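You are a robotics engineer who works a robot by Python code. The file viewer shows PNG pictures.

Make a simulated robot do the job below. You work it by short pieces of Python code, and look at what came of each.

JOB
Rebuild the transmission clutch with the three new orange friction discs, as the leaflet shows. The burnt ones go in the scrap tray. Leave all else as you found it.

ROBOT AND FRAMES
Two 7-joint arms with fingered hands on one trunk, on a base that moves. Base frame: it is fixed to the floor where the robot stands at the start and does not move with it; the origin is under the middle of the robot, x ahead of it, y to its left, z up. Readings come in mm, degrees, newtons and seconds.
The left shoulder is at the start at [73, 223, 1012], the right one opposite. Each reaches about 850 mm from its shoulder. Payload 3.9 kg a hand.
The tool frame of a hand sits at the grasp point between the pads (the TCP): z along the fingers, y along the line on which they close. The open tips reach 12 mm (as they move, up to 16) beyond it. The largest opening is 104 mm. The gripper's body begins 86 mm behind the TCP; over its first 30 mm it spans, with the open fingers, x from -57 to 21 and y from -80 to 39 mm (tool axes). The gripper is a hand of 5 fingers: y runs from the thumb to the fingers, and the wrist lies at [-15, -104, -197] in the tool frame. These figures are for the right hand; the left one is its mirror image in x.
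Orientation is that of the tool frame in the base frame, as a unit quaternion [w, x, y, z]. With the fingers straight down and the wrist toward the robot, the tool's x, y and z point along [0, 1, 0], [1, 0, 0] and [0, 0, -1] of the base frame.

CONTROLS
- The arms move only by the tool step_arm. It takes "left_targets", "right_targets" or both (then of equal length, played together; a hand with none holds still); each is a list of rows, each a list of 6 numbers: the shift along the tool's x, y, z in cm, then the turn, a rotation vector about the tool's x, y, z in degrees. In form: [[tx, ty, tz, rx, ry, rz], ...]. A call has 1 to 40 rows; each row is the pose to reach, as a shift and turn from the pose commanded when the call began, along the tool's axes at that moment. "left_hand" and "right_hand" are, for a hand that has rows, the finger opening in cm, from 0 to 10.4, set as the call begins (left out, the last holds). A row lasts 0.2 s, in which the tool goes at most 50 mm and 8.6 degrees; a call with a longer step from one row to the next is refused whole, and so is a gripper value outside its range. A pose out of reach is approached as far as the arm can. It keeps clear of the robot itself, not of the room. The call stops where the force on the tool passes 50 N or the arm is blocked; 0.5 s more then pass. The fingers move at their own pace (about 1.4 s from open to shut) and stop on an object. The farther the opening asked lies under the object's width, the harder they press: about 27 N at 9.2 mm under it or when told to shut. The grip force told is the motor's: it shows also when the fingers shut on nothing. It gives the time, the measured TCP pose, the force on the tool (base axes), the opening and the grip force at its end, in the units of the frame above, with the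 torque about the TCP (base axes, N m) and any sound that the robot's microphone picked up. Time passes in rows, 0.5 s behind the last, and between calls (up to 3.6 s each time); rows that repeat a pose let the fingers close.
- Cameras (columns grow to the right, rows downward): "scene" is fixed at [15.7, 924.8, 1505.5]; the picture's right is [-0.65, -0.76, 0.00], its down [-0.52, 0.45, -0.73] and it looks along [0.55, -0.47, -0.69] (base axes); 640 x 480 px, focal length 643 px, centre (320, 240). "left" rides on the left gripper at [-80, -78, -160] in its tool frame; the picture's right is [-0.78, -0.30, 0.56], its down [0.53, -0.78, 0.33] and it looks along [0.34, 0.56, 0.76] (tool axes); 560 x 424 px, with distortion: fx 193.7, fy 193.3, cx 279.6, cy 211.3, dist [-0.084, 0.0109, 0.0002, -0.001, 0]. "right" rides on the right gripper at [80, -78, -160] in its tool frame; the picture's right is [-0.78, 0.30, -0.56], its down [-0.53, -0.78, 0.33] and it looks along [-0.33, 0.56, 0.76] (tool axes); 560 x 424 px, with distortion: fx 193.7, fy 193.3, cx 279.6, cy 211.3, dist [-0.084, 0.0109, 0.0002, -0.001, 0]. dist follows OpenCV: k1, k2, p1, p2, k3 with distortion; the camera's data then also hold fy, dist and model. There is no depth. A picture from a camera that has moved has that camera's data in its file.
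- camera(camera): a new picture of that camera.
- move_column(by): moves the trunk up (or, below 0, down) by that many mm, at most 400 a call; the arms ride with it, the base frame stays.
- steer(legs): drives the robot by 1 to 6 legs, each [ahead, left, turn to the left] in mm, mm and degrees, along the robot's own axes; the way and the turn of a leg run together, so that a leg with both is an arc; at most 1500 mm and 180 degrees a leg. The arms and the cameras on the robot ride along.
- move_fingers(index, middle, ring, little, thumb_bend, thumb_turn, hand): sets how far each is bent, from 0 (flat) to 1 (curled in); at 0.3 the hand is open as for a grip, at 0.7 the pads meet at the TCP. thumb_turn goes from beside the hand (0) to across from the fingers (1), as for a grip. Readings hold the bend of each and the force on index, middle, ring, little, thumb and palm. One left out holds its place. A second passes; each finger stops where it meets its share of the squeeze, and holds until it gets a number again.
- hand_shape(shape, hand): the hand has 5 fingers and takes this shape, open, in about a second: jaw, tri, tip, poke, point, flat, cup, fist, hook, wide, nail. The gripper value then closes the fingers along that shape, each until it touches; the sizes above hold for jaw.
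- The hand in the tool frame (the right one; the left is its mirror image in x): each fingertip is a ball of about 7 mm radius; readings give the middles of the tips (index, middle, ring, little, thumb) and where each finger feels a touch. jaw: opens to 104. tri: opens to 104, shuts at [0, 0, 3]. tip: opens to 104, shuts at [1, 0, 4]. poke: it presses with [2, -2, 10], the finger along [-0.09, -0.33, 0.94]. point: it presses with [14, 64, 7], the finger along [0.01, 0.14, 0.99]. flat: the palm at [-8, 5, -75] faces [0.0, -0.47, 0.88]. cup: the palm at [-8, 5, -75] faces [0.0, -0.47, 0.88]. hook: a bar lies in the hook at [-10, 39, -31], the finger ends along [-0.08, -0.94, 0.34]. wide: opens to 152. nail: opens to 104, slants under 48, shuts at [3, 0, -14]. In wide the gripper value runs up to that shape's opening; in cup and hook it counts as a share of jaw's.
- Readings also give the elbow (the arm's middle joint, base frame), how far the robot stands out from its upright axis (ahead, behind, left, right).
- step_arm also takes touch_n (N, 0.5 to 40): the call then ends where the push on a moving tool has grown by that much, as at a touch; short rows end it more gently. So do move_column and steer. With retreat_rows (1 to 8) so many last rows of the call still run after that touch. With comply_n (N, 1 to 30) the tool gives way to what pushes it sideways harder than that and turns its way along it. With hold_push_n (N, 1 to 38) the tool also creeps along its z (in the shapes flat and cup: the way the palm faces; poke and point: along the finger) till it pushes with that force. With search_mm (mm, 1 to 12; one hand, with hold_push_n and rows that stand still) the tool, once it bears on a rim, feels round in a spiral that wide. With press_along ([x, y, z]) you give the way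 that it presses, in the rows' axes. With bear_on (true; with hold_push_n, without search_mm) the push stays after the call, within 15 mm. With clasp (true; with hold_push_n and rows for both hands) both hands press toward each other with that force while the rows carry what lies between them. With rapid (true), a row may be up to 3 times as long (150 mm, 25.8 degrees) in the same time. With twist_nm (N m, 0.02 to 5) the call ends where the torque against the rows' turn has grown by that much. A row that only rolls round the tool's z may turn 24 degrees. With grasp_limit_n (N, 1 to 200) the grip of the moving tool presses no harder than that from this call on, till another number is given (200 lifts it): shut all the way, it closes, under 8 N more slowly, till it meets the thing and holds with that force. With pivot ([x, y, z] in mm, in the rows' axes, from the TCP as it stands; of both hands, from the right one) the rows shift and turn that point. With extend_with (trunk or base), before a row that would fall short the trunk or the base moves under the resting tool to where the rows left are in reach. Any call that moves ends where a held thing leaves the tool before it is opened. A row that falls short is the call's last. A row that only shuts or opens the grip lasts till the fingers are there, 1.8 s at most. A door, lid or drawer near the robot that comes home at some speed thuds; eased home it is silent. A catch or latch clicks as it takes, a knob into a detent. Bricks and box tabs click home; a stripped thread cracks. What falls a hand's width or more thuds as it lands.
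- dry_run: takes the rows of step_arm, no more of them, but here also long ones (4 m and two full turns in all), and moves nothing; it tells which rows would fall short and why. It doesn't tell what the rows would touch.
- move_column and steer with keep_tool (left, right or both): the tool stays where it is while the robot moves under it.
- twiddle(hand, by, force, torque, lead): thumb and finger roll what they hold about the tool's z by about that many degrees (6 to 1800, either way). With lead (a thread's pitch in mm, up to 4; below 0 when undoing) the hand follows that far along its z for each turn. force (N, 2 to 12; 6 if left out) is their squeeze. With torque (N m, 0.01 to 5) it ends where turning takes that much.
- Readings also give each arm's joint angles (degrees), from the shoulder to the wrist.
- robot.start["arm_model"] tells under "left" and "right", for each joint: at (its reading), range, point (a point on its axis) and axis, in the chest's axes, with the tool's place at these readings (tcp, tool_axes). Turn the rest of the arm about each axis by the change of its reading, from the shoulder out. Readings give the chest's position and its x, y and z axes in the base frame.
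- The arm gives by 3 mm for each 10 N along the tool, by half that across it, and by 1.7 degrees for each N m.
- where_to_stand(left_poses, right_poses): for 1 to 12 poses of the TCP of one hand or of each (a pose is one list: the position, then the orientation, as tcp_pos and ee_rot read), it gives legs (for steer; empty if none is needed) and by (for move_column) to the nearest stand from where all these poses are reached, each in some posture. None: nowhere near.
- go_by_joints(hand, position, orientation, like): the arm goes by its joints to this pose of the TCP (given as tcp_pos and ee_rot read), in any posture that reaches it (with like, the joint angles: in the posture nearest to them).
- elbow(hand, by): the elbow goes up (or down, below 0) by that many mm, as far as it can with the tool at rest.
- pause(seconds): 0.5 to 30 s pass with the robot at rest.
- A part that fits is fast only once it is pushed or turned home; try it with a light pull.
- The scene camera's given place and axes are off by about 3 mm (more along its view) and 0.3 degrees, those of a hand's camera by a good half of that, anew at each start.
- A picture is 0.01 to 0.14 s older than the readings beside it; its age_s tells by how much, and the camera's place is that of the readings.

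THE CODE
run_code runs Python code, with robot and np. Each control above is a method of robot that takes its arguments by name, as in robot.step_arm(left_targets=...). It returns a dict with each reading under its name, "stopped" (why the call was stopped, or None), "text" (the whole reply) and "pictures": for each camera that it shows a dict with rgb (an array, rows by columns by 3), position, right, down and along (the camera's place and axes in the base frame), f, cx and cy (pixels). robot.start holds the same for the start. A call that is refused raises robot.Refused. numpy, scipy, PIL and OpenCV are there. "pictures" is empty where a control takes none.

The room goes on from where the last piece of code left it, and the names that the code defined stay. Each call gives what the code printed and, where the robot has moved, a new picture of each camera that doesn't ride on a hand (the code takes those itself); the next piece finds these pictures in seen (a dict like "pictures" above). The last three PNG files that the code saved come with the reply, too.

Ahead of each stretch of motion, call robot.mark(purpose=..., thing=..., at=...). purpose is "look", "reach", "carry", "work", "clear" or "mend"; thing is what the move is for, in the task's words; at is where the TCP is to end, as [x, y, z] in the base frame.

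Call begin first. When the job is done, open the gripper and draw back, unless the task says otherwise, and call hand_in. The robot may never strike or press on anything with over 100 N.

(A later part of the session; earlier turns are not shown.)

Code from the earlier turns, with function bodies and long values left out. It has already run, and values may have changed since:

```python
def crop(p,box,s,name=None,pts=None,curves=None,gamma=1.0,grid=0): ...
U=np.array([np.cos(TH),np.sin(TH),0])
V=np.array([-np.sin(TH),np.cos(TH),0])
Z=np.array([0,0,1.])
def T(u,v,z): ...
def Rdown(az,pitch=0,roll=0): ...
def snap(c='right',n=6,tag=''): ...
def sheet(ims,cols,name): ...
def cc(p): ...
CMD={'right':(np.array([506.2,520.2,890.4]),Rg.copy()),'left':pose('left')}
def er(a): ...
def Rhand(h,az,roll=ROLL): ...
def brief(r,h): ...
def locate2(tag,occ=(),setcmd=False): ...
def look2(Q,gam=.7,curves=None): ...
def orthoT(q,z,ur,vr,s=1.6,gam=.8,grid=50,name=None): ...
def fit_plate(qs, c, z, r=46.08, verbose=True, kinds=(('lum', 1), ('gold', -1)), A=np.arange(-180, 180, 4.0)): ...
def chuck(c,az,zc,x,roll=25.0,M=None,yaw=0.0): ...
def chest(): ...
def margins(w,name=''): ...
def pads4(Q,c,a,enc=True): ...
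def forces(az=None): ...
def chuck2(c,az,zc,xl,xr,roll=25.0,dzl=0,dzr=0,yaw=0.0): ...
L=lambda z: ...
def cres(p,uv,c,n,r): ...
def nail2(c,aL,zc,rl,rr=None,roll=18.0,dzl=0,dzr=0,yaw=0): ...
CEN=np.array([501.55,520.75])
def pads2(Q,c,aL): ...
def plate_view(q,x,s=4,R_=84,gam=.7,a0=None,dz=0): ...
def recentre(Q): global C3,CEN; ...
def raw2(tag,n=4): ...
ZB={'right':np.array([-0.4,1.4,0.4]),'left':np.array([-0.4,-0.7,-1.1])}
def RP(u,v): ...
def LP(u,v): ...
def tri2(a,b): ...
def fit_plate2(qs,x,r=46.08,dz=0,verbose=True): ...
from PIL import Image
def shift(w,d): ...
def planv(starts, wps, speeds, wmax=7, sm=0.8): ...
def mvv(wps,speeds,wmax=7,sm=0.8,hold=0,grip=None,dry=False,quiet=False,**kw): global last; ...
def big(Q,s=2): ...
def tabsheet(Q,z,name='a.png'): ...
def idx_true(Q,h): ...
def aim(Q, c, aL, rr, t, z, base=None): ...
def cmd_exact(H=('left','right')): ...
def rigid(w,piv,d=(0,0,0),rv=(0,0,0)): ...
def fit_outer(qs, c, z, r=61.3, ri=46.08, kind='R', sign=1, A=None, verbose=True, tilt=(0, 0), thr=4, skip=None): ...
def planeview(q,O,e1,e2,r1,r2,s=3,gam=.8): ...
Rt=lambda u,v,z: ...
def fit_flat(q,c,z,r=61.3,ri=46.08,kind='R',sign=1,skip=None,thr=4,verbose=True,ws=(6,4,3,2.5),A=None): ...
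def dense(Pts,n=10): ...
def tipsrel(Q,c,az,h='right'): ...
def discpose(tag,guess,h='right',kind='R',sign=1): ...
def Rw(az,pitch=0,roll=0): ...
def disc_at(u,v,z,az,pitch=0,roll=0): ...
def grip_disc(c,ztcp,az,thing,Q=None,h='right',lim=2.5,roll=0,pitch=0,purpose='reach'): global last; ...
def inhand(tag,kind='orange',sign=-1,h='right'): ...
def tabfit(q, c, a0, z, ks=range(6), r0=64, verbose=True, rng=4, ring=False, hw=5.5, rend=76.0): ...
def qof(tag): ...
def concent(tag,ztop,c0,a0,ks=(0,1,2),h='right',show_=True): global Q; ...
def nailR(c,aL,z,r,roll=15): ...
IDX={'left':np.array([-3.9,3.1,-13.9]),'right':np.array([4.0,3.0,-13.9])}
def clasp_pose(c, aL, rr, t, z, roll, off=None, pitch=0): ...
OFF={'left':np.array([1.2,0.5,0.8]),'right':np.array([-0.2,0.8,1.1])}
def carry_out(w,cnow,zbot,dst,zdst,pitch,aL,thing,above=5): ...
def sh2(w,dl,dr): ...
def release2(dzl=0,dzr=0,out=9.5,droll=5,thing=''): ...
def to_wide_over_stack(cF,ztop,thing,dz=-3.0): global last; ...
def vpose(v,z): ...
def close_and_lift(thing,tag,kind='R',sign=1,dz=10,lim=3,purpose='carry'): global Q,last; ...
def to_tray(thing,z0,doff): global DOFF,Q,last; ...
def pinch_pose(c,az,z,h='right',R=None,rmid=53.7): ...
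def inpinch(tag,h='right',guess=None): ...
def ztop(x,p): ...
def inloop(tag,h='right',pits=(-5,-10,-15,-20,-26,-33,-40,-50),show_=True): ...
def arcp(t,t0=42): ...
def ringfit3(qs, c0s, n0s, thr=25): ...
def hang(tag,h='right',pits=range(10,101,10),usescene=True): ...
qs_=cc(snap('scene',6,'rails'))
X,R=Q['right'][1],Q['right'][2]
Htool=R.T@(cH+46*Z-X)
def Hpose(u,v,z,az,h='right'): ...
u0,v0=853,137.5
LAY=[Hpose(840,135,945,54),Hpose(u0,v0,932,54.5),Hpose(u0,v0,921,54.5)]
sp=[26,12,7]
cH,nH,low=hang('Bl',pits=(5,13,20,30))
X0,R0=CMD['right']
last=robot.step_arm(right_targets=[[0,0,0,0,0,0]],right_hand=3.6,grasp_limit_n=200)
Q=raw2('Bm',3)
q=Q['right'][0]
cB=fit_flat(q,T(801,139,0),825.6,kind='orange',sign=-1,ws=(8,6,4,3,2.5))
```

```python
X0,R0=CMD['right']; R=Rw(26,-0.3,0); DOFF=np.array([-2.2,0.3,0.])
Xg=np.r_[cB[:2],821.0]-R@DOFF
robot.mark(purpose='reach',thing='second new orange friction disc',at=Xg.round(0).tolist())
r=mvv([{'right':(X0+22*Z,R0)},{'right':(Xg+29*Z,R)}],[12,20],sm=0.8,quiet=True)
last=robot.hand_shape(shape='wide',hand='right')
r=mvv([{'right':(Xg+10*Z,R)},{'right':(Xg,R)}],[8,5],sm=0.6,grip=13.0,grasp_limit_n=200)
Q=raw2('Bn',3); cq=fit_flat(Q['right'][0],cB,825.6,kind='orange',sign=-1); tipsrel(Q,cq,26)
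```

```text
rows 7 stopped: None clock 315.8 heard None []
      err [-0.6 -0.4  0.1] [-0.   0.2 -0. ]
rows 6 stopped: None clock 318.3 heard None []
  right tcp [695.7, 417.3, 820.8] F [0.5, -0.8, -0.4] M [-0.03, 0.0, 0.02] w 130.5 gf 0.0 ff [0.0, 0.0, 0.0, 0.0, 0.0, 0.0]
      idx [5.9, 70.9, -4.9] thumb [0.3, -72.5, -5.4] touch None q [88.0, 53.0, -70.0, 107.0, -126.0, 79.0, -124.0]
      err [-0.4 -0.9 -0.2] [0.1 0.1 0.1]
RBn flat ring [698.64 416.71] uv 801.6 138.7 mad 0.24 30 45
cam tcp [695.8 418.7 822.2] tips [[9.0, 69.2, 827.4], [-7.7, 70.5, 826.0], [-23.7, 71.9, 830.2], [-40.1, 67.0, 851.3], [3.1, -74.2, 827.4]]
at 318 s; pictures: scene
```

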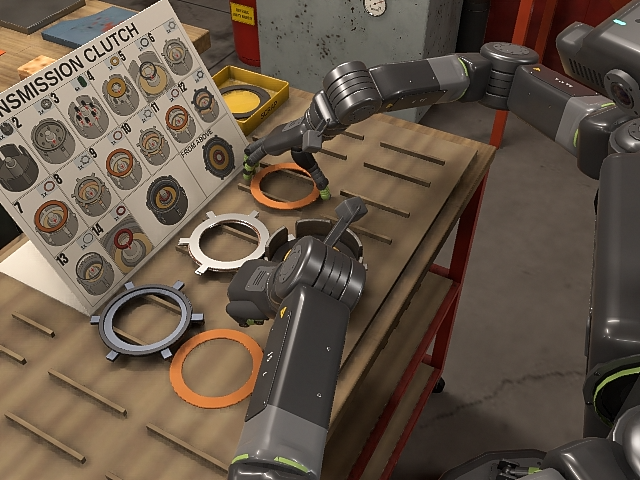

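```python
def close_and_lift(thing,tag,kind='R',sign=1,dz=10,lim=3,purpose='carry',shift_=(0,0,0)):
    global last,Q
    X0,R0=CMD['right']; X0=X0+np.asarray(shift_,float)
    mvv([{'right':(X0,R0)}],[3],sm=0.3,hold=4,grip=10.8,grasp_limit_n=lim)
    if last['right_finger forces'][4]<2.8:
        last=robot.pause(seconds=0.5); brief(last,'right')
    robot.mark(purpose=purpose,thing=thing,at=(X0+dz*Z).round(0).tolist())
    r=mvv([{'right':(X0+dz*Z,R0)}],[3.5],sm=0.5); print(last['right_fingertips'])
    Q=raw2(tag,3); x=inhand('R'+tag,kind,sign)
    crop(Q['right'][0],(180,130,380,380),4,'a.png',gamma=.8)
    return Q['right'][2].T@(x[:3]+ZB['right']-Q['right'][1])
off=close_and_lift('second new orange friction disc','Bo','orange',-1,dz=16,shift_=1.2*er(26)-0.3*Z)
xt=tabfit(cc(snap('scene',6,'S2top')),T(806.3,299.6,0),50.8,830.6,ks=(0,1,2,4,5))
```

```text
rows 6 stopped: None clock 319.9 heard None []
  right tcp [696.0, 418.3, 821.7] F [-0.12, -0.56, 2.17] M [0.0, 0.03, 0.04] w 113.2 gf 3.1 ff [5.4, 1.6, 0.7, 0.0, 9.4, 0.0]
      idx [6.1, 65.9, -0.9] thumb [0.1, -65.5, -1.2] touch [[6.7, 61.6, -3.1], [-10.4, 60.9, -1.6], [-24.8, 55.2, -1.7], None, [0.0, -59.9, -3.9]] q [88.0, 53.0, -70.0, 106.0, -126.0, 79.0, -124.0]
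      err [-1.2 -0.4  1. ] [0.1 0.1 0.1]
rows 6 stopped: None clock 321.3 heard None []
  right tcp [697.5, 418.6, 837.1] F [0.2, -0.1, -0.7] M [-0.02, 0.02, -0.02] w 113.4 gf 3.1 ff [5.7, 2.2, 0.0, 0.0, 7.8, 0.1]
      idx [6.1, 65.9, -0.9] thumb [-0.3, -64.6, -1.3] touch [[6.8, 60.7, -3.2], [-10.6, 60.9, -1.5], None, None, [0.2, -60.1, -1.9]] q [90.0, 52.0, -69.0, 106.0, -125.0, 81.0, -125.0]
      err [ 0.3 -0.1  0.4] [ 0.1 -0.   0.1]
[[6.1, 65.9, -0.9], [-10.9, 66.1, 0.7], [-28.3, 62.0, -1.3], [-43.2, 54.2, -17.8], [-0.3, -64.6, -1.3]]
RBo centre [-3.    2.86 -0.25] top z at thumb 2.3 index -2.0 ring -3.3, left edge 2.7
S2top tabs centre [645.38 568.63] uv 806.3 299.6 angle 50.83 score 2.46
at 321 s; pictures: scene, a.png
```

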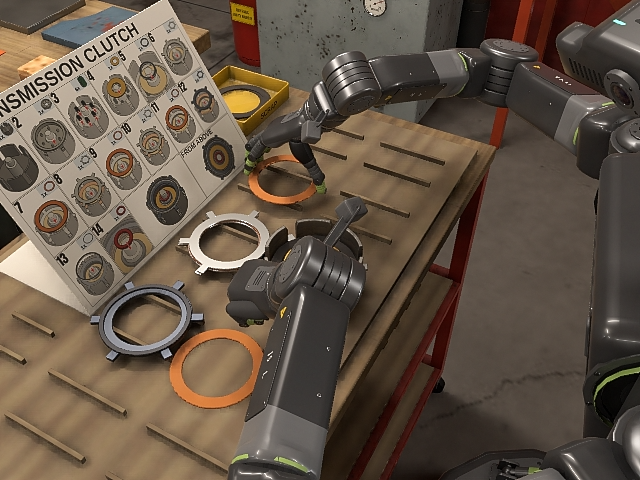

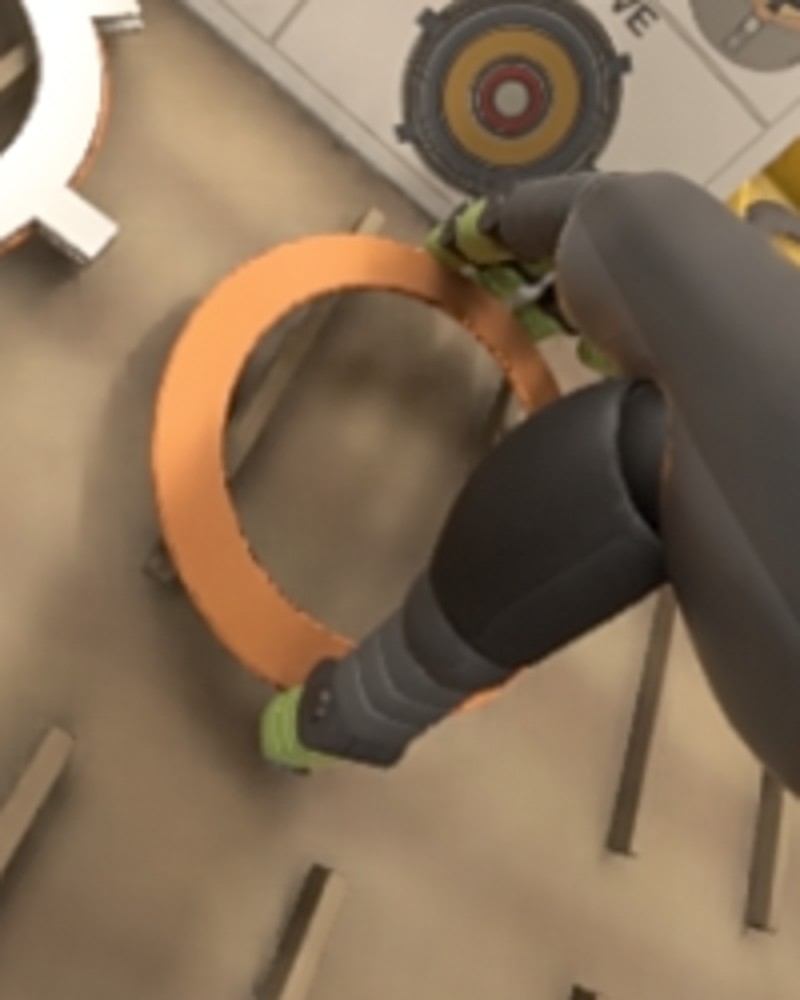

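```python
DOFF=np.array([-1.8,0.8,-3.0])
cK=T(806.3,301.1,0)
PB=[disc_at(803,165,847,26,-0.3,1),disc_at(806.3,285,847,28,-0.3,1.5),disc_at(806.3,300.6,841,28,-0.3,1.5)]
robot.mark(purpose='carry',thing='second new orange friction disc',at=PB[-1]['right'][0].round(0).tolist())
r=mvv(PB,[14,26,12],sm=1.2)
def align(tag,zdisc,zplate,c0,a0):
    global Q
    Q=raw2(tag,3); q=Q['right'][0]
    xd=fit_flat(q,c0,zdisc,kind='orange',sign=-1,verbose=False); xo=fit_outer([q],xd,zdisc,kind='orange',sign=-1)
    xt=tabfit(q,c0,a0,zplate,ks=(0,1,2),r0=66)
    M=np.c_[U[:2],V[:2]]; print('disc-plate flat',((xd-xt[:2])@M).round(1),'free',((xo[:2]-xt[:2])@M).round(1),'cam tcp',Q['right'][1].round(1))
    sheet([plate_view(q,np.r_[xt[:2],zplate,0,0],s=3.5,a0=xt[2]),crop(q,(190,160,358,328),3.5)],2,'a.png')
    return xd,xo,xt
xd,xo,xt=align('Bp',841,830.6,cK,50.8); inhand('RBp')
```

```text
rows 11 stopped: None clock 324.0 heard None []
  right tcp [643.4, 571.3, 839.3] F [0.4, 0.2, -0.4] M [0.04, 0.0, -0.01] w 113.4 gf 3.2 ff [5.6, 2.0, 0.0, 0.1, 7.7, 0.0]
      idx [6.1, 65.9, -0.9] thumb [-0.3, -64.6, -1.3] touch [[7.2, 61.1, -3.8], [-10.9, 61.4, -1.6], None, None, [-0.1, -60.2, -1.8]] q [94.0, 28.0, -73.0, 95.0, -131.0, 86.0, -115.0]
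      err [-0.   0.4  1.3] [-0.1 -0.1 -0.3]
ring [645.6 570.5 841.6] uv 807.2 301.2 slope deg (far, left) [ 1.5 -2. ] mad 0.11 [(28, 42)]
RBp tabs centre [644.79 570.71] uv 806.5 301.7 angle 51.28 score 2.91
disc-plate flat [ 0.5 -0.1] free [ 0.7 -0.5] cam tcp [642.7 571.9 839.3]
RBp centre [-2.49  1.94 -2.48] top z at thumb -1.6 index -2.7 ring -4.6, left edge 1.3
at 324 s; pictures: scene, a.png
```

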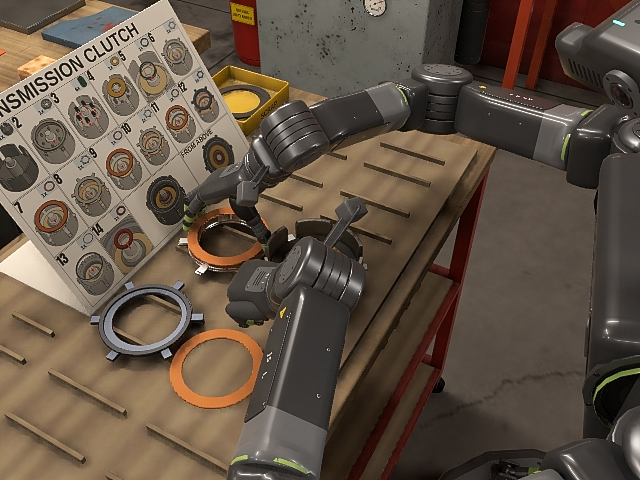

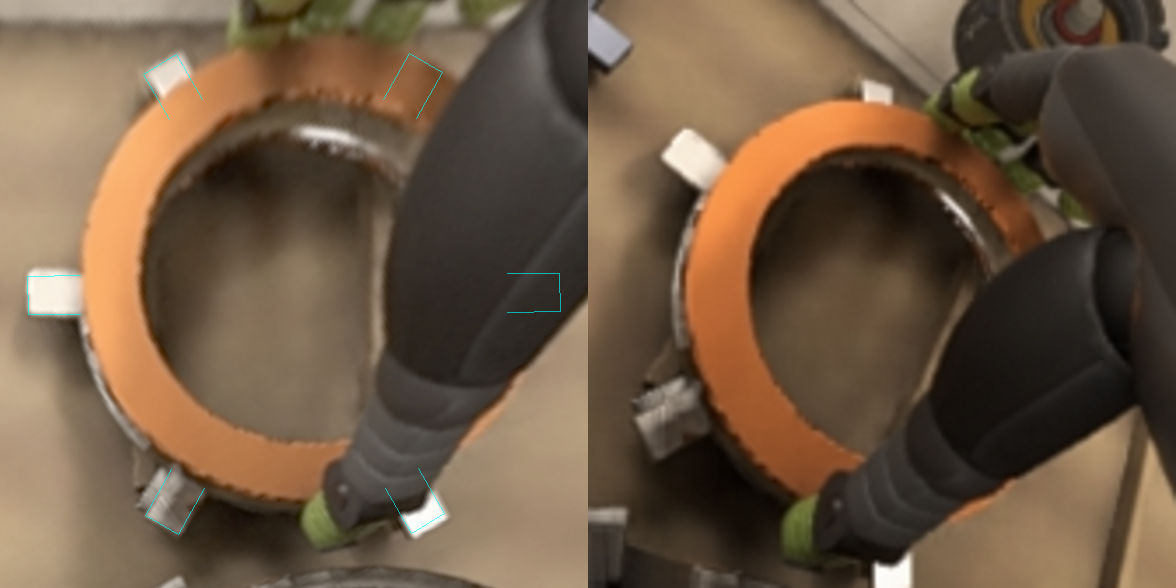

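```python
Wd_=disc_at(805.8,300.8,834.3,28,-1.2,2.8)
robot.mark(purpose='carry',thing='second new orange friction disc',at=Wd_['right'][0].round(0).tolist())
r=mvv([Wd_],[3],sm=0.5)
robot.mark(purpose='clear',thing='second new orange friction disc',at=Wd_['right'][0].round(0).tolist())
last=robot.step_arm(right_targets=[[0,0,0,0,0,0]],right_hand=12.8); brief(last,'right'); print(last['stopped'],last['clock'])
xd,xo,xt=align('Bq',834.6,830.6,cK,50.8)
```

```text
rows 4 stopped: None clock 325.3 heard None []
  right tcp [643.0, 571.1, 832.7] F [0.9, -0.3, 1.0] M [0.01, -0.05, -0.04] w 113.6 gf 2.9 ff [5.6, 2.8, 0.3, 0.1, 7.1, 0.0]
      idx [6.1, 65.9, -0.9] thumb [-0.3, -64.6, -1.3] touch [[7.8, 60.1, -1.5], [-10.3, 61.6, 2.4], None, None, [0.1, -60.7, -2.1]] q [93.0, 28.0, -73.0, 95.0, -130.0, 85.0, -115.0]
      err [0.2 0.2 1.3] [ 0.2 -0.1 -0. ]
  right tcp [643.0, 571.0, 832.5] F [0.45, 0.12, 0.27] M [0.0, 0.02, 0.05] w 129.1 gf 0.0 ff [0.0, 0.0, 0.0, 0.0, 0.1, 0.0]
      idx [6.6, 70.7, -5.4] thumb [0.2, -72.0, -5.9] touch None q [93.0, 28.0, -73.0, 95.0, -130.0, 85.0, -115.0]
None 326.7
ring [645.07 571.22 833.94] uv 806.9 302.1 slope deg (far, left) [1.1 0.5] mad 0.18 [(30, 46)]
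RBq tabs centre [644.   571.99] uv 806.2 303.2 angle 50.96 score 2.72
disc-plate flat [ 0.7 -0.8] free [ 0.7 -1.1] cam tcp [641.3 572.6 833.4]
at 327 s; pictures: scene, a.png
```

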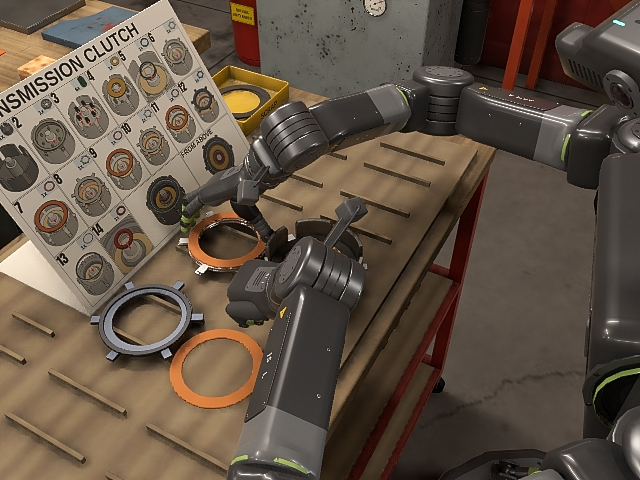

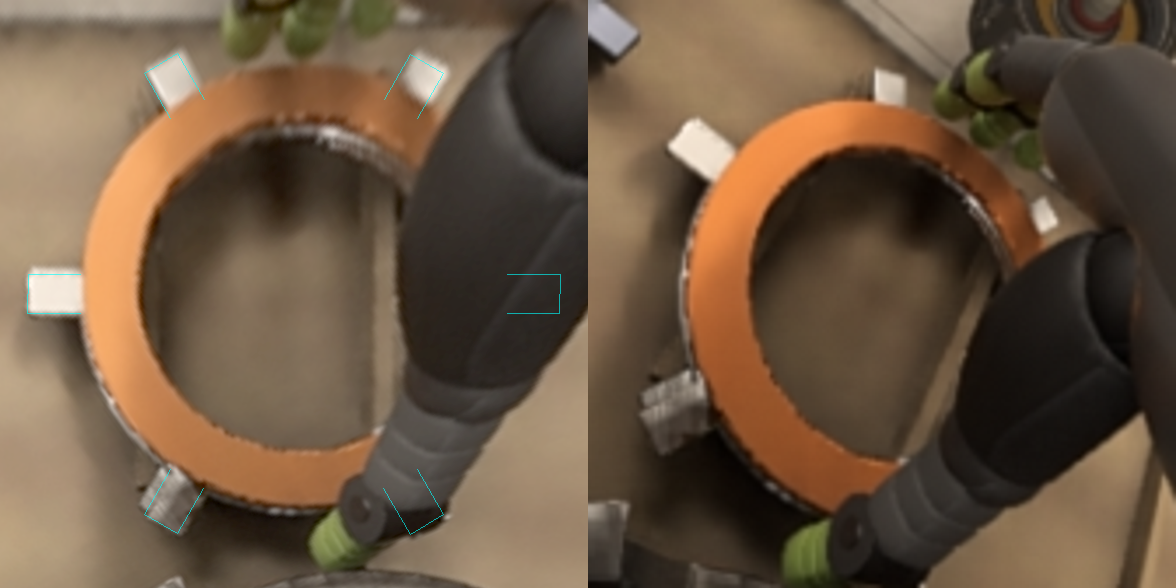

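```python
def right_to_drum(ztip,thing):
    global last
    X0,R0=CMD['right']; Wr=nailR(CEN,110,880,95,18)['right']
    robot.mark(purpose='reach',thing=thing,at=Wr[0].round(0).tolist())
    r=mvv([{'right':(X0+28*Z,R0)},{'right':(T(790,210,872),Rhand('right',22,8))},{'right':Wr}],[16,36,36],sm=1.0,quiet=True)
    last=robot.hand_shape(shape='nail',hand='right')
    W2=clasp_pose(CEN,109.7,88,3,ztip,20,OFF)
    r=mvv([W2],[4.5],wmax=2,sm=0.6,grip={'right':0.5},grasp_limit_n=200,quiet=True)
    return r
r=right_to_drum(855,'last steel plate with the burnt disc'); print(last['right_grip_width'],last['left_finger_force'])
Q=locate2('S1a'); look2(Q); pads2(Q,CEN,109.7)
tabsheet(Q,852.3,'c.png')
for h in Q: xt=tabfit(Q[h][0],CEN,49.7,852.3,ks=(2,3) if h=='right' else (2,3),r0=68)
```

```text
rows 11 stopped: None clock 329.4 heard None []
      err [1.2 1.5 1.2] [-0.2  0.1 -0. ]
rows 8 stopped: None clock 332.6 heard None []
      err [0.6 1.9 1.7] [ 0.2  0.  -0.1]
      err [-1.3 -0.4  0.1] [-0.3  0.1 -0.1]
5.4 27.4
right true [529.6 439.9 840.5] minus cmd [-1.4  0.3  1. ] shift [-1.6  2.3  1.5]
left true [471.9 605.4 842.1] minus cmd [1.  1.8 2.3] shift [ 0.1 -0.6 -1.7]
left idx,thumb (r,t,z) cam [[88.6, 3.7, 857.3], [91.7, -5.6, 856.9]]  enc [[88.8, 3.3, 856.7], [92.0, -6.0, 856.3]]
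right idx,thumb (r,t,z) cam [[88.1, 4.8, 856.1], [90.3, -11.5, 857.8]]  enc [[88.8, 4.7, 855.2], [91.1, -11.6, 856.9]]
RS1a tabs centre [501.26 522.03] uv 655.0 307.7 angle 49.53 score 3.16
LS1a tabs centre [501.11 522.22] uv 655.0 308.0 angle 49.4 score 3.53
at 334 s; pictures: scene, a.png, b.png, c.png
```

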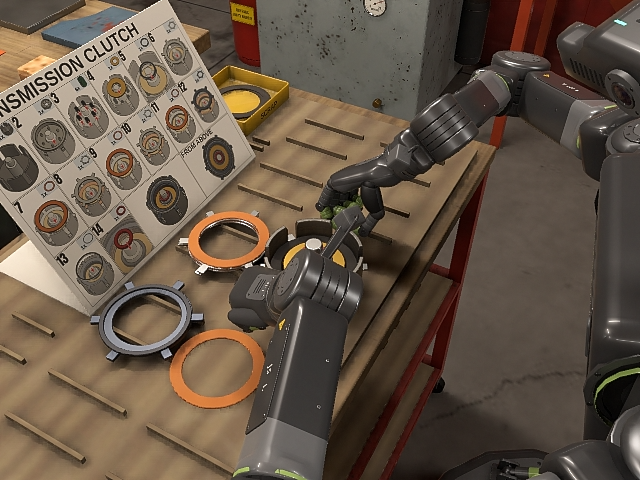

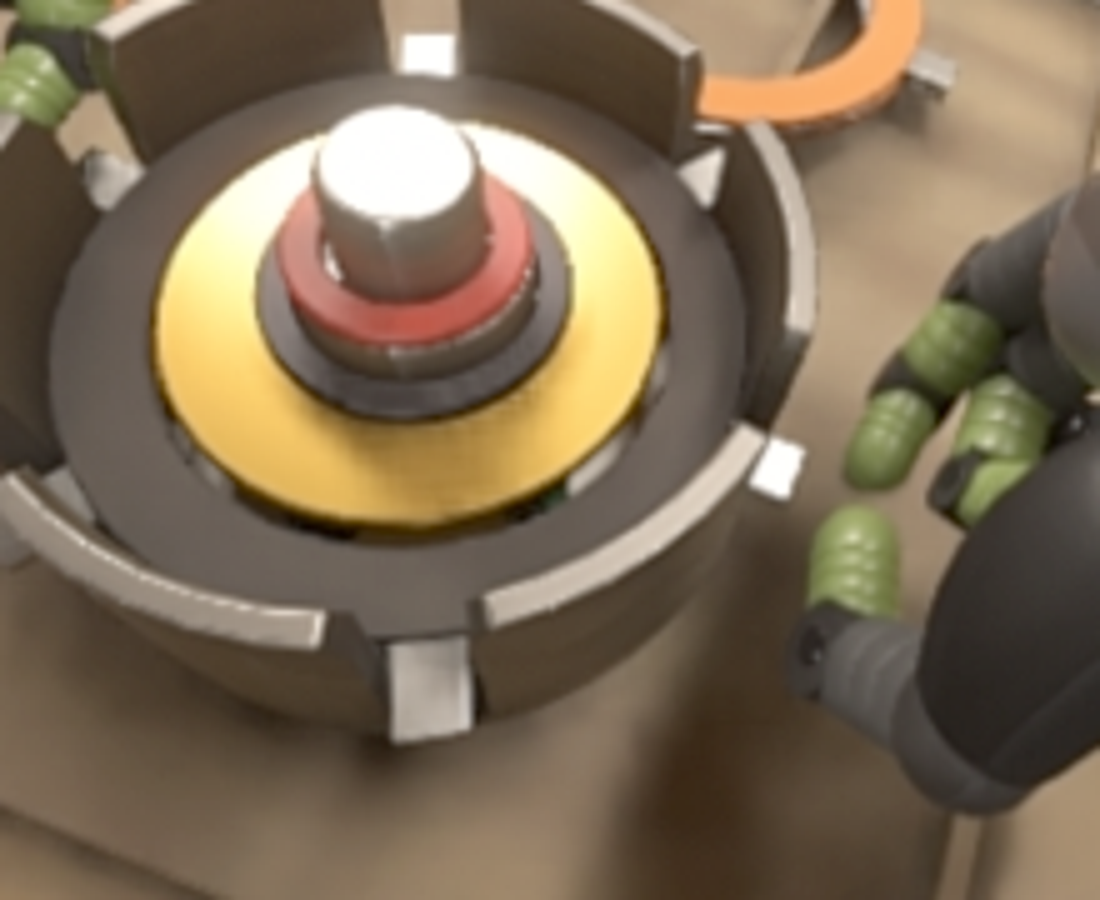

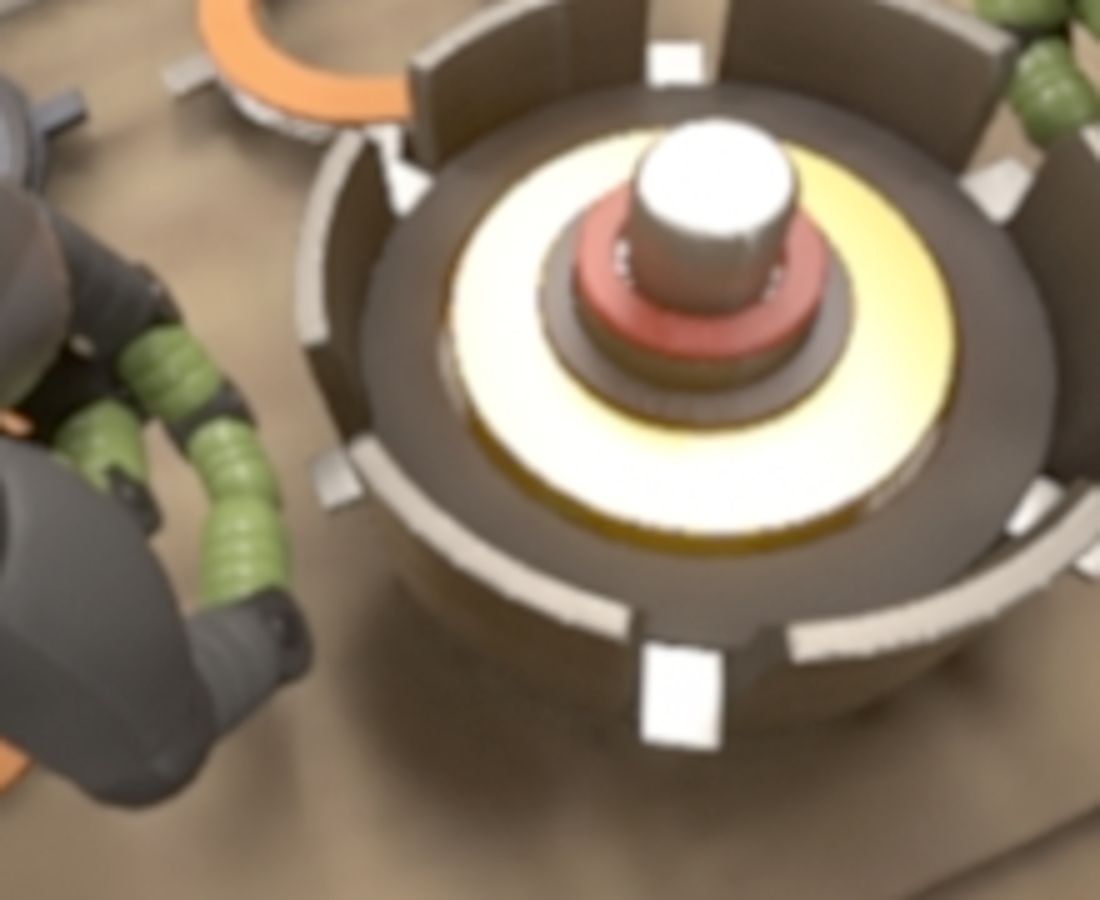

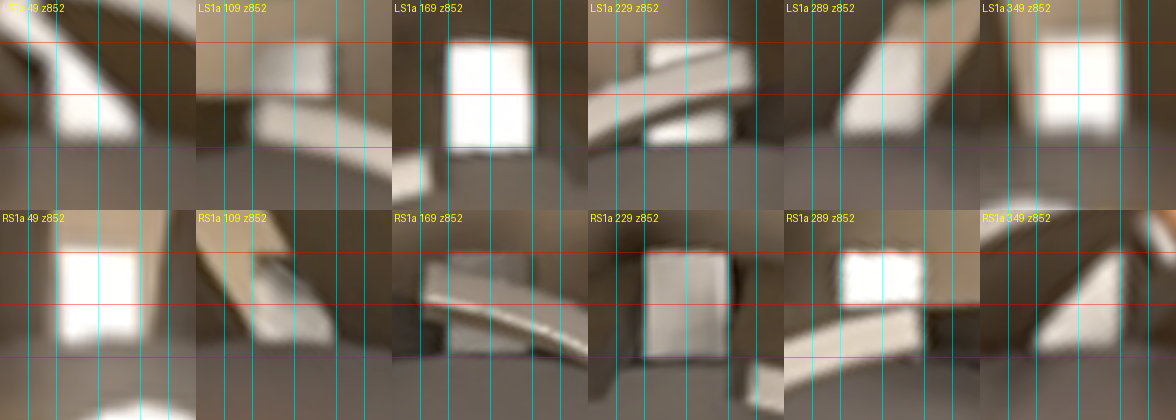

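```python
Q=locate2('s1a'); pads2(Q,CEN,109.7); look2(Q)
p=snap('scene',4,'sc_s1a'); Image.fromarray(np.asarray(p['rgb']).astype(np.uint8)).resize((1280,960),Image.LANCZOS).save('c.png')
print(OFF, IDX, last['left_grip_width'], last['right_grip_width'])
```

```text
right true [529.6 439.9 840.6] minus cmd [-1.4  0.4  1.1] shift [-1.6  2.3  1.6]
left true [471.9 605.4 842.1] minus cmd [1.  1.8 2.3] shift [ 0.1 -0.6 -1.7]
left idx,thumb (r,t,z) cam [[88.6, 3.7, 857.3], [91.8, -5.6, 856.9]]  enc [[88.8, 3.3, 856.7], [92.0, -6.0, 856.3]]
right idx,thumb (r,t,z) cam [[88.0, 4.8, 856.1], [90.3, -11.5, 857.9]]  enc [[88.8, 4.7, 855.2], [91.1, -11.6, 856.9]]
{'left': array([1.2, 0.5, 0.8]), 'right': array([-0.2,  0.8,  1.1])} {'left': array([ -3.9,   3.1, -13.9]), 'right': array([  4. ,   3. , -13.9])} 0.1 5.4
at 340 s; pictures: a.png, b.png, c.png
```

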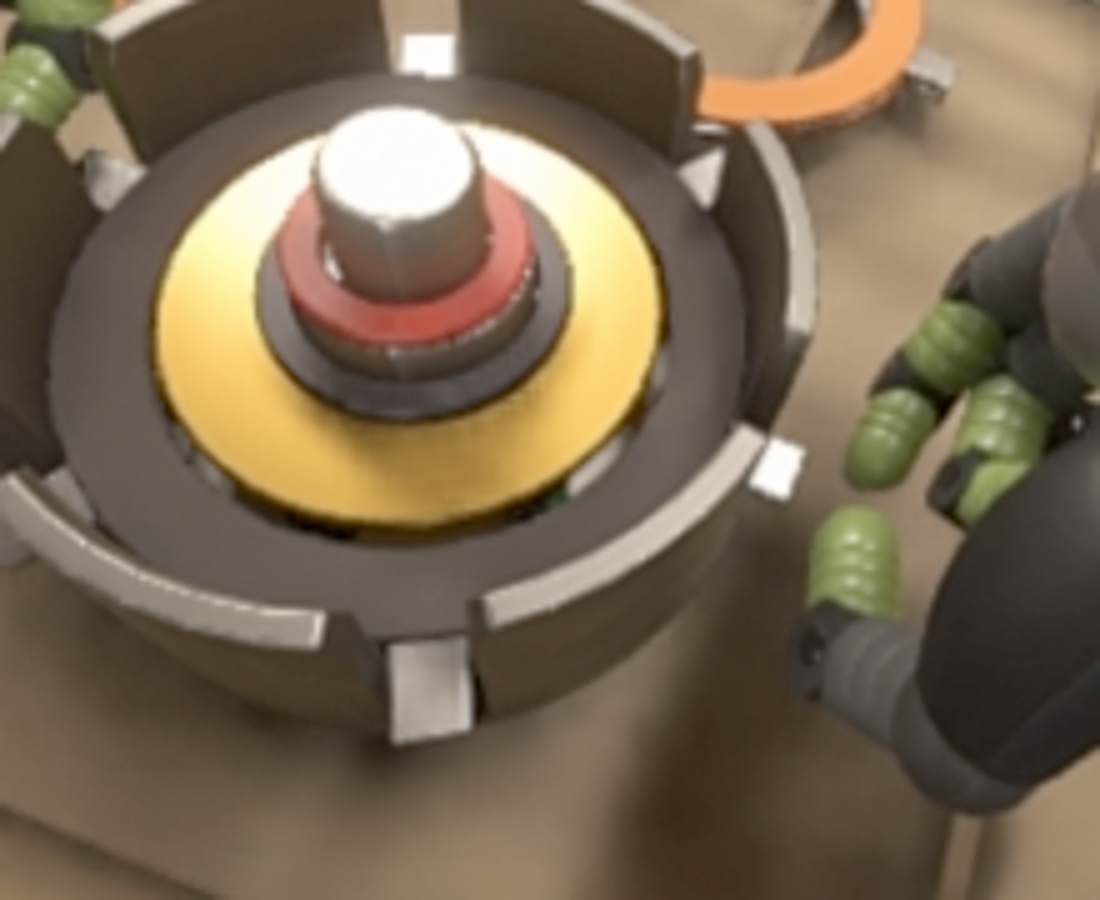

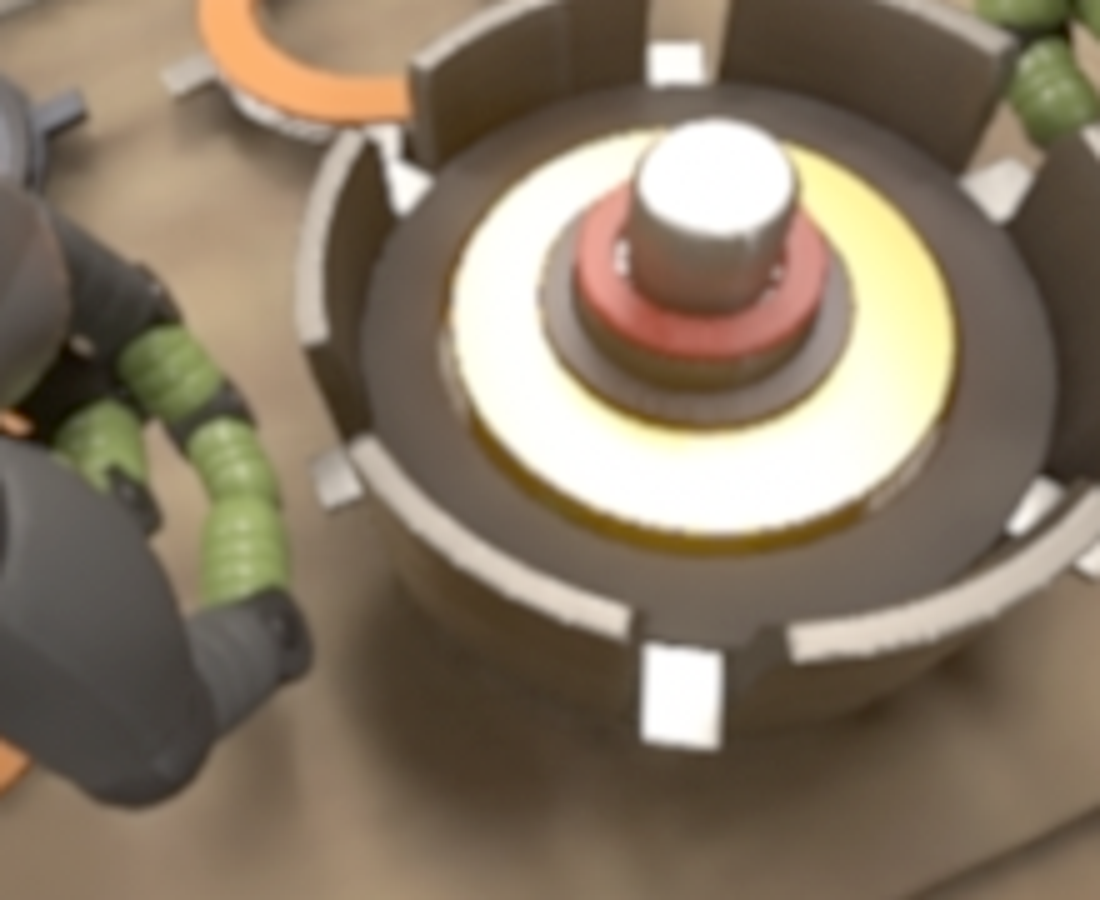

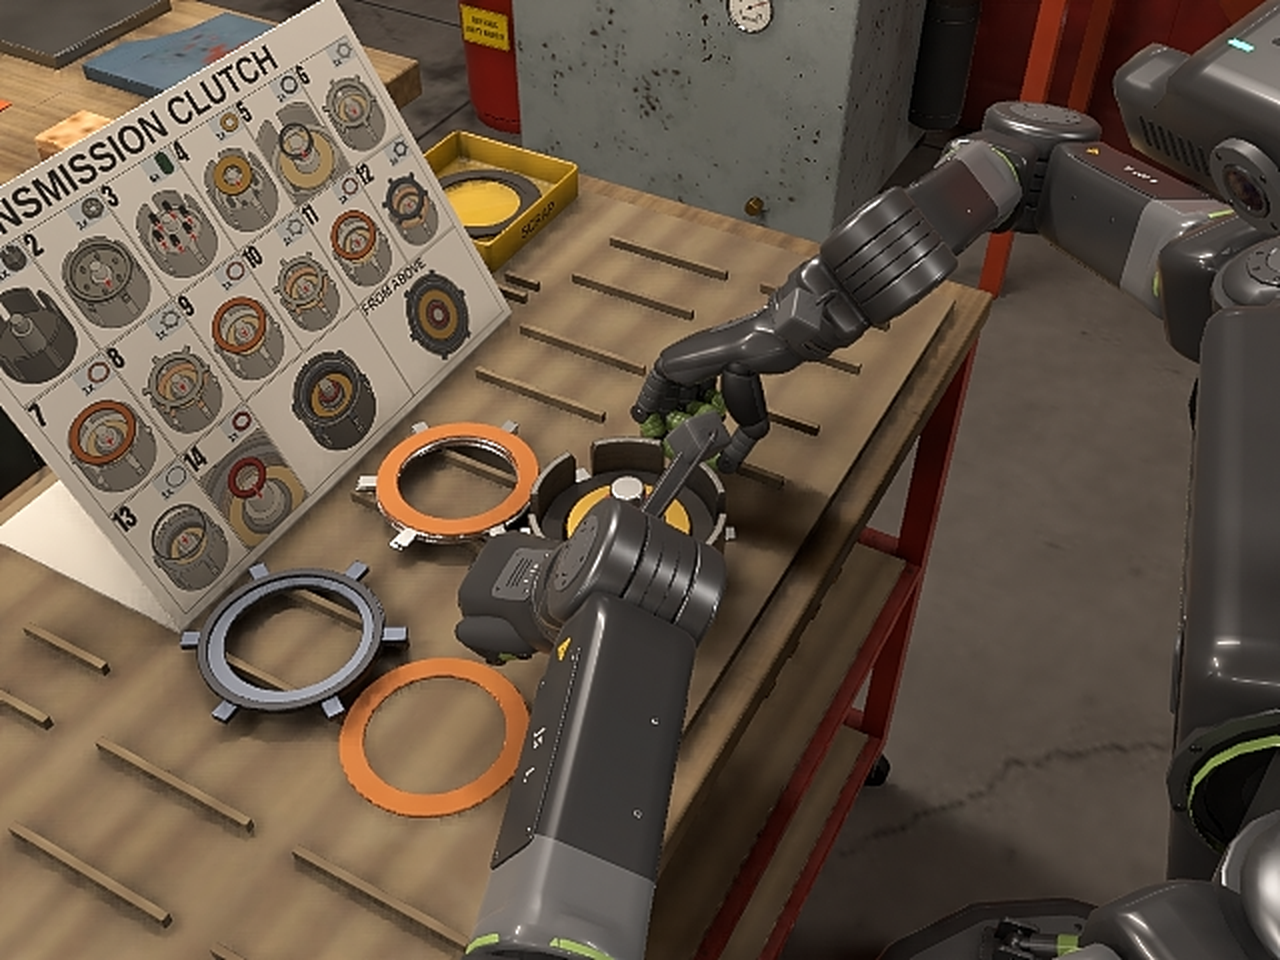

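```python
zz={'left':849.5,'right':850.7}
W1=clasp_pose(CEN,109.7,{'left':85.0,'right':85.2},2.8,zz,20,OFF)
W2=clasp_pose(CEN,109.7,{'left':76.9,'right':77.2},2.8,zz,20,OFF)
robot.mark(purpose='reach',thing='bottom steel plate with the last burnt disc',at=W2['right'][0].round(0).tolist())
r=mvv([W1,W2],[3,2],sm=0.4,hold=1,grip=0,grasp_limit_n=3); forces(); pads2(None,CEN,109.7)
Q=raw2('s1b',3); look2(Q)
```

```text
rows 8 stopped: None clock 341.8 heard None []
  left tcp [473.8, 596.2, 835.8] F [-2.6, 6.5, 0.9] M [-0.09, -0.03, 0.0] w 0.1 gf 3.6 ff [8.7, 0.0, 0.0, 0.1, 0.0, 0.0]
      idx [-4.8, 3.5, -14.4] thumb [-1.7, -5.8, -15.1] touch [[-5.9, 1.0, -12.7], None, None, None, None] q [99.0, 40.0, -84.0, 122.0, 57.0, -67.0, 84.0]
      err [-0.6  3.1  1.5] [0.2 0.1 0. ]
  right tcp [529.6, 448.1, 834.5] F [0.4, -4.9, 0.1] M [0.06, -0.02, 0.05] w 0.0 gf 3.0 ff [5.2, 0.0, 0.0, 0.0, 3.8, 0.0]
      idx [4.3, 4.2, -14.2] thumb [1.9, -6.0, -16.7] touch [[5.5, 2.1, -11.3], None, None, None, [5.5, -4.2, -12.3]] q [81.0, 54.0, -64.0, 137.0, -130.0, 86.0, -86.0]
      err [ 2.4 -1.6 -0.7] [-0.3 -0.  -0.3]
left out 7.0 fwd -0.2 up 0.9 (mean 7.0 -0.2 0.9) idx 8.7 th 0.0 | right out 4.7 fwd -1.3 up 0.1 (mean 4.7 -1.3 0.1) idx 5.2 th 3.8 | 
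left idx,thumb (r,t,z) cam [[79.3, 2.4, 851.0], [82.4, -6.9, 850.6]]  enc [[79.3, 2.4, 851.0], [82.4, -6.9, 850.6]]
right idx,thumb (r,t,z) cam [[80.1, 5.7, 849.3], [83.1, -4.5, 850.9]]  enc [[80.1, 5.7, 849.3], [83.1, -4.5, 850.9]]
at 342 s; pictures: scene, a.png, b.png
```

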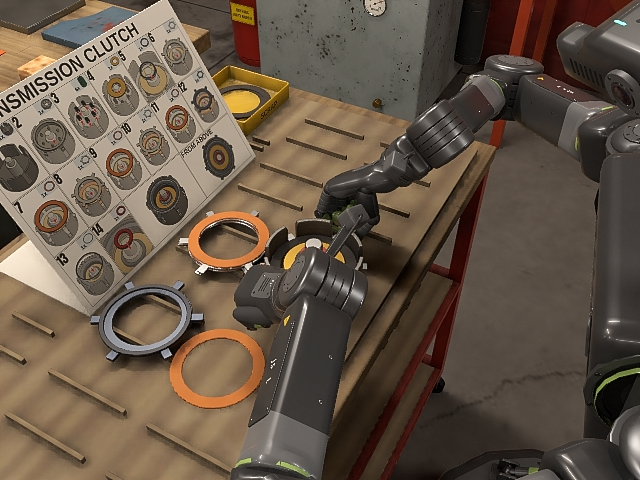

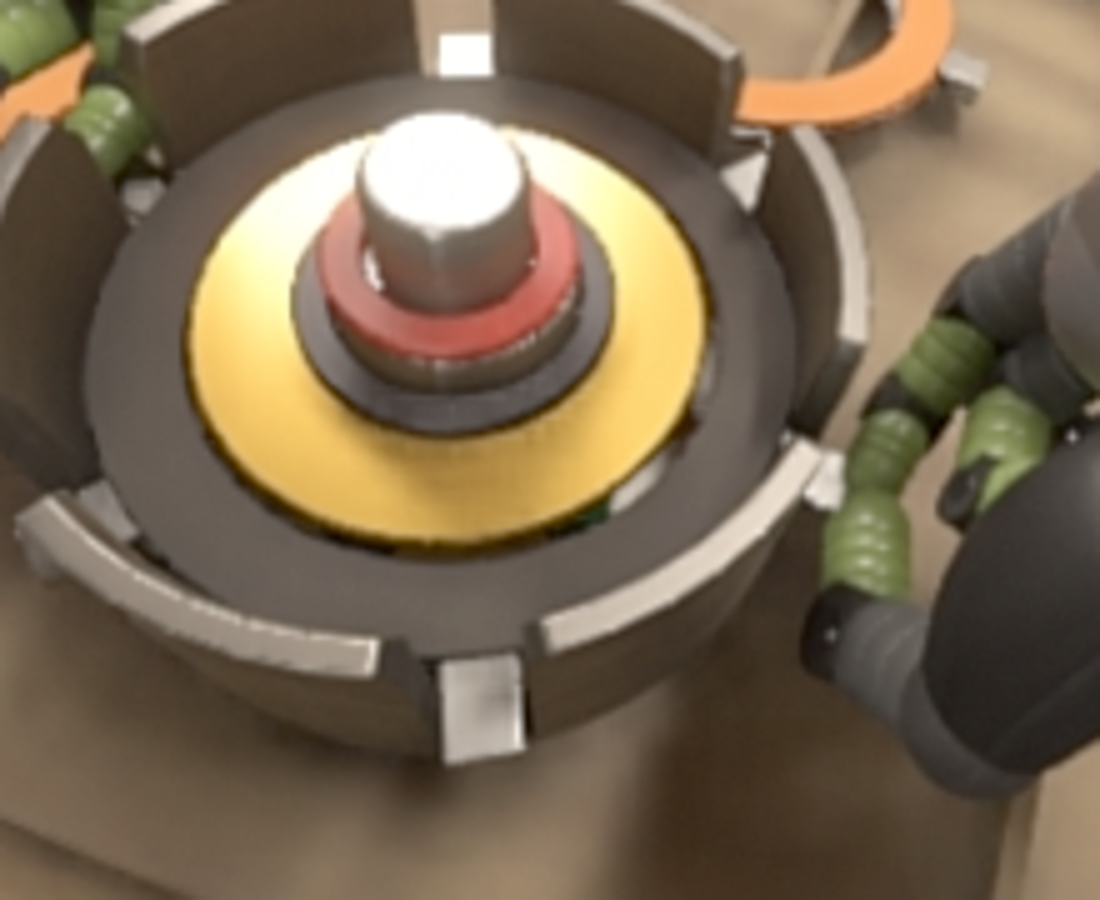

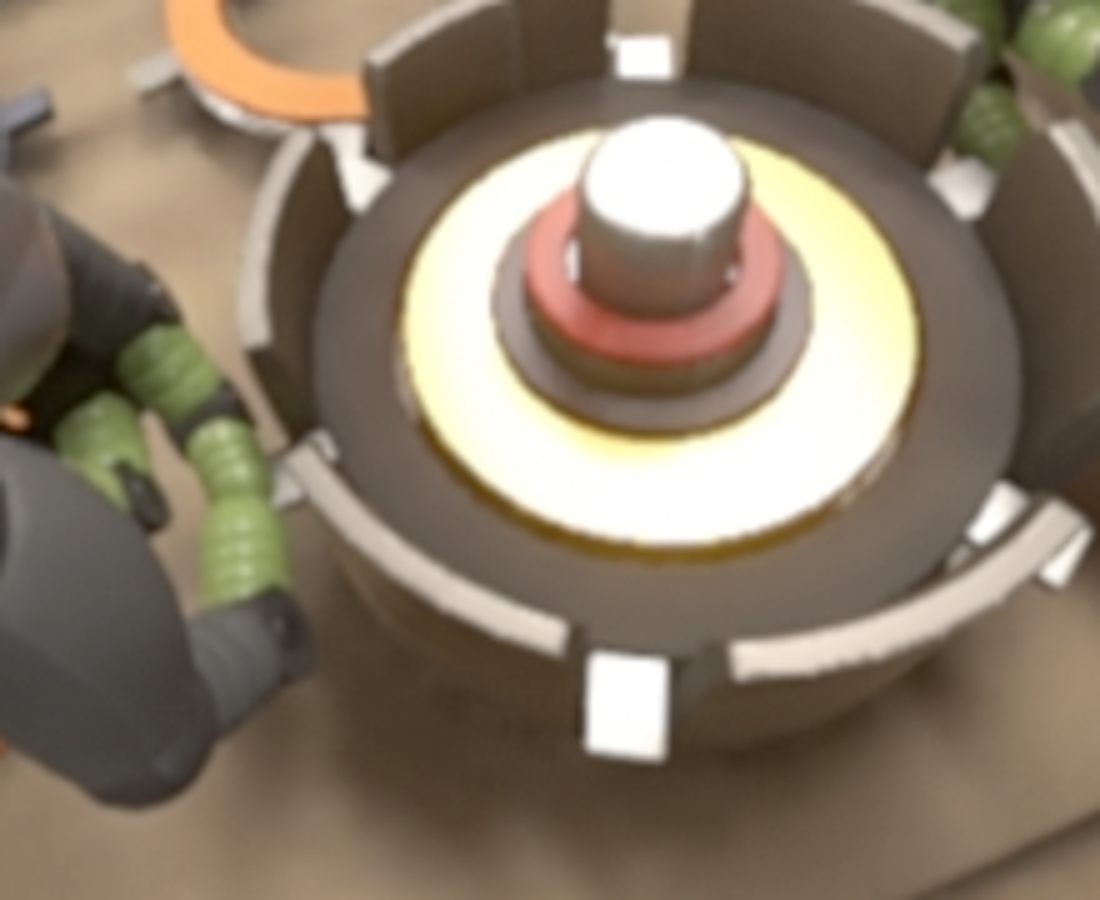

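```python
w={h:CMD[h] for h in ('left','right')}
W3=sh2(w,4*Z+0.3*er(109.7),4*Z); W4=shift(W3,10*Z)
robot.mark(purpose='carry',thing='bottom steel plate with the last burnt disc',at=W4['right'][0].round(0).tolist())
r=mvv([W3,W4],[2,3.5],sm=0.4); forces(); pads2(None,CEN,109.7)
Q=raw2('s1c',3); look2(Q)
```

```text
rows 6 stopped: None clock 343.3 heard None []
  left tcp [474.3, 597.4, 849.4] F [-2.0, 5.7, -1.2] M [-0.06, -0.06, 0.03] w 0.1 gf 3.0 ff [8.0, 0.1, 0.0, 0.1, 0.1, 0.0]
      idx [-4.8, 3.5, -14.4] thumb [-1.7, -5.8, -15.1] touch [[-6.2, -0.3, -11.6], None, None, None, None] q [100.0, 40.0, -83.0, 122.0, 59.0, -68.0, 84.0]
      err [-0.   4.1  1.1] [0.1 0.1 0.1]
  right tcp [528.2, 447.5, 847.8] F [1.9, -5.4, -1.5] M [0.1, 0.05, -0.02] w 0.0 gf 2.8 ff [4.9, 0.0, 0.0, 0.0, 3.7, 0.0]
      idx [4.3, 4.2, -14.2] thumb [1.9, -6.0, -16.7] touch [[6.2, 1.7, -12.0], None, None, None, [5.4, -3.9, -11.9]] q [83.0, 54.0, -63.0, 137.0, -128.0, 88.0, -86.0]
      err [ 1.  -2.2 -1.4] [-0.3 -0.  -0.3]
left out 6.0 fwd 0.1 up -1.2 (mean 6.0 0.1 -1.2) idx 8.0 th 0.1 | right out 5.7 fwd -0.1 up -1.5 (mean 5.7 -0.1 -1.5) idx 4.9 th 3.7 | 
left idx,thumb (r,t,z) cam [[80.3, 3.3, 864.6], [83.4, -6.0, 864.2]]  enc [[80.3, 3.3, 864.6], [83.4, -6.0, 864.2]]
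right idx,thumb (r,t,z) cam [[80.2, 4.2, 862.6], [83.2, -6.0, 864.2]]  enc [[80.2, 4.2, 862.6], [83.2, -6.0, 864.2]]
at 343 s; pictures: scene, a.png, b.png
```

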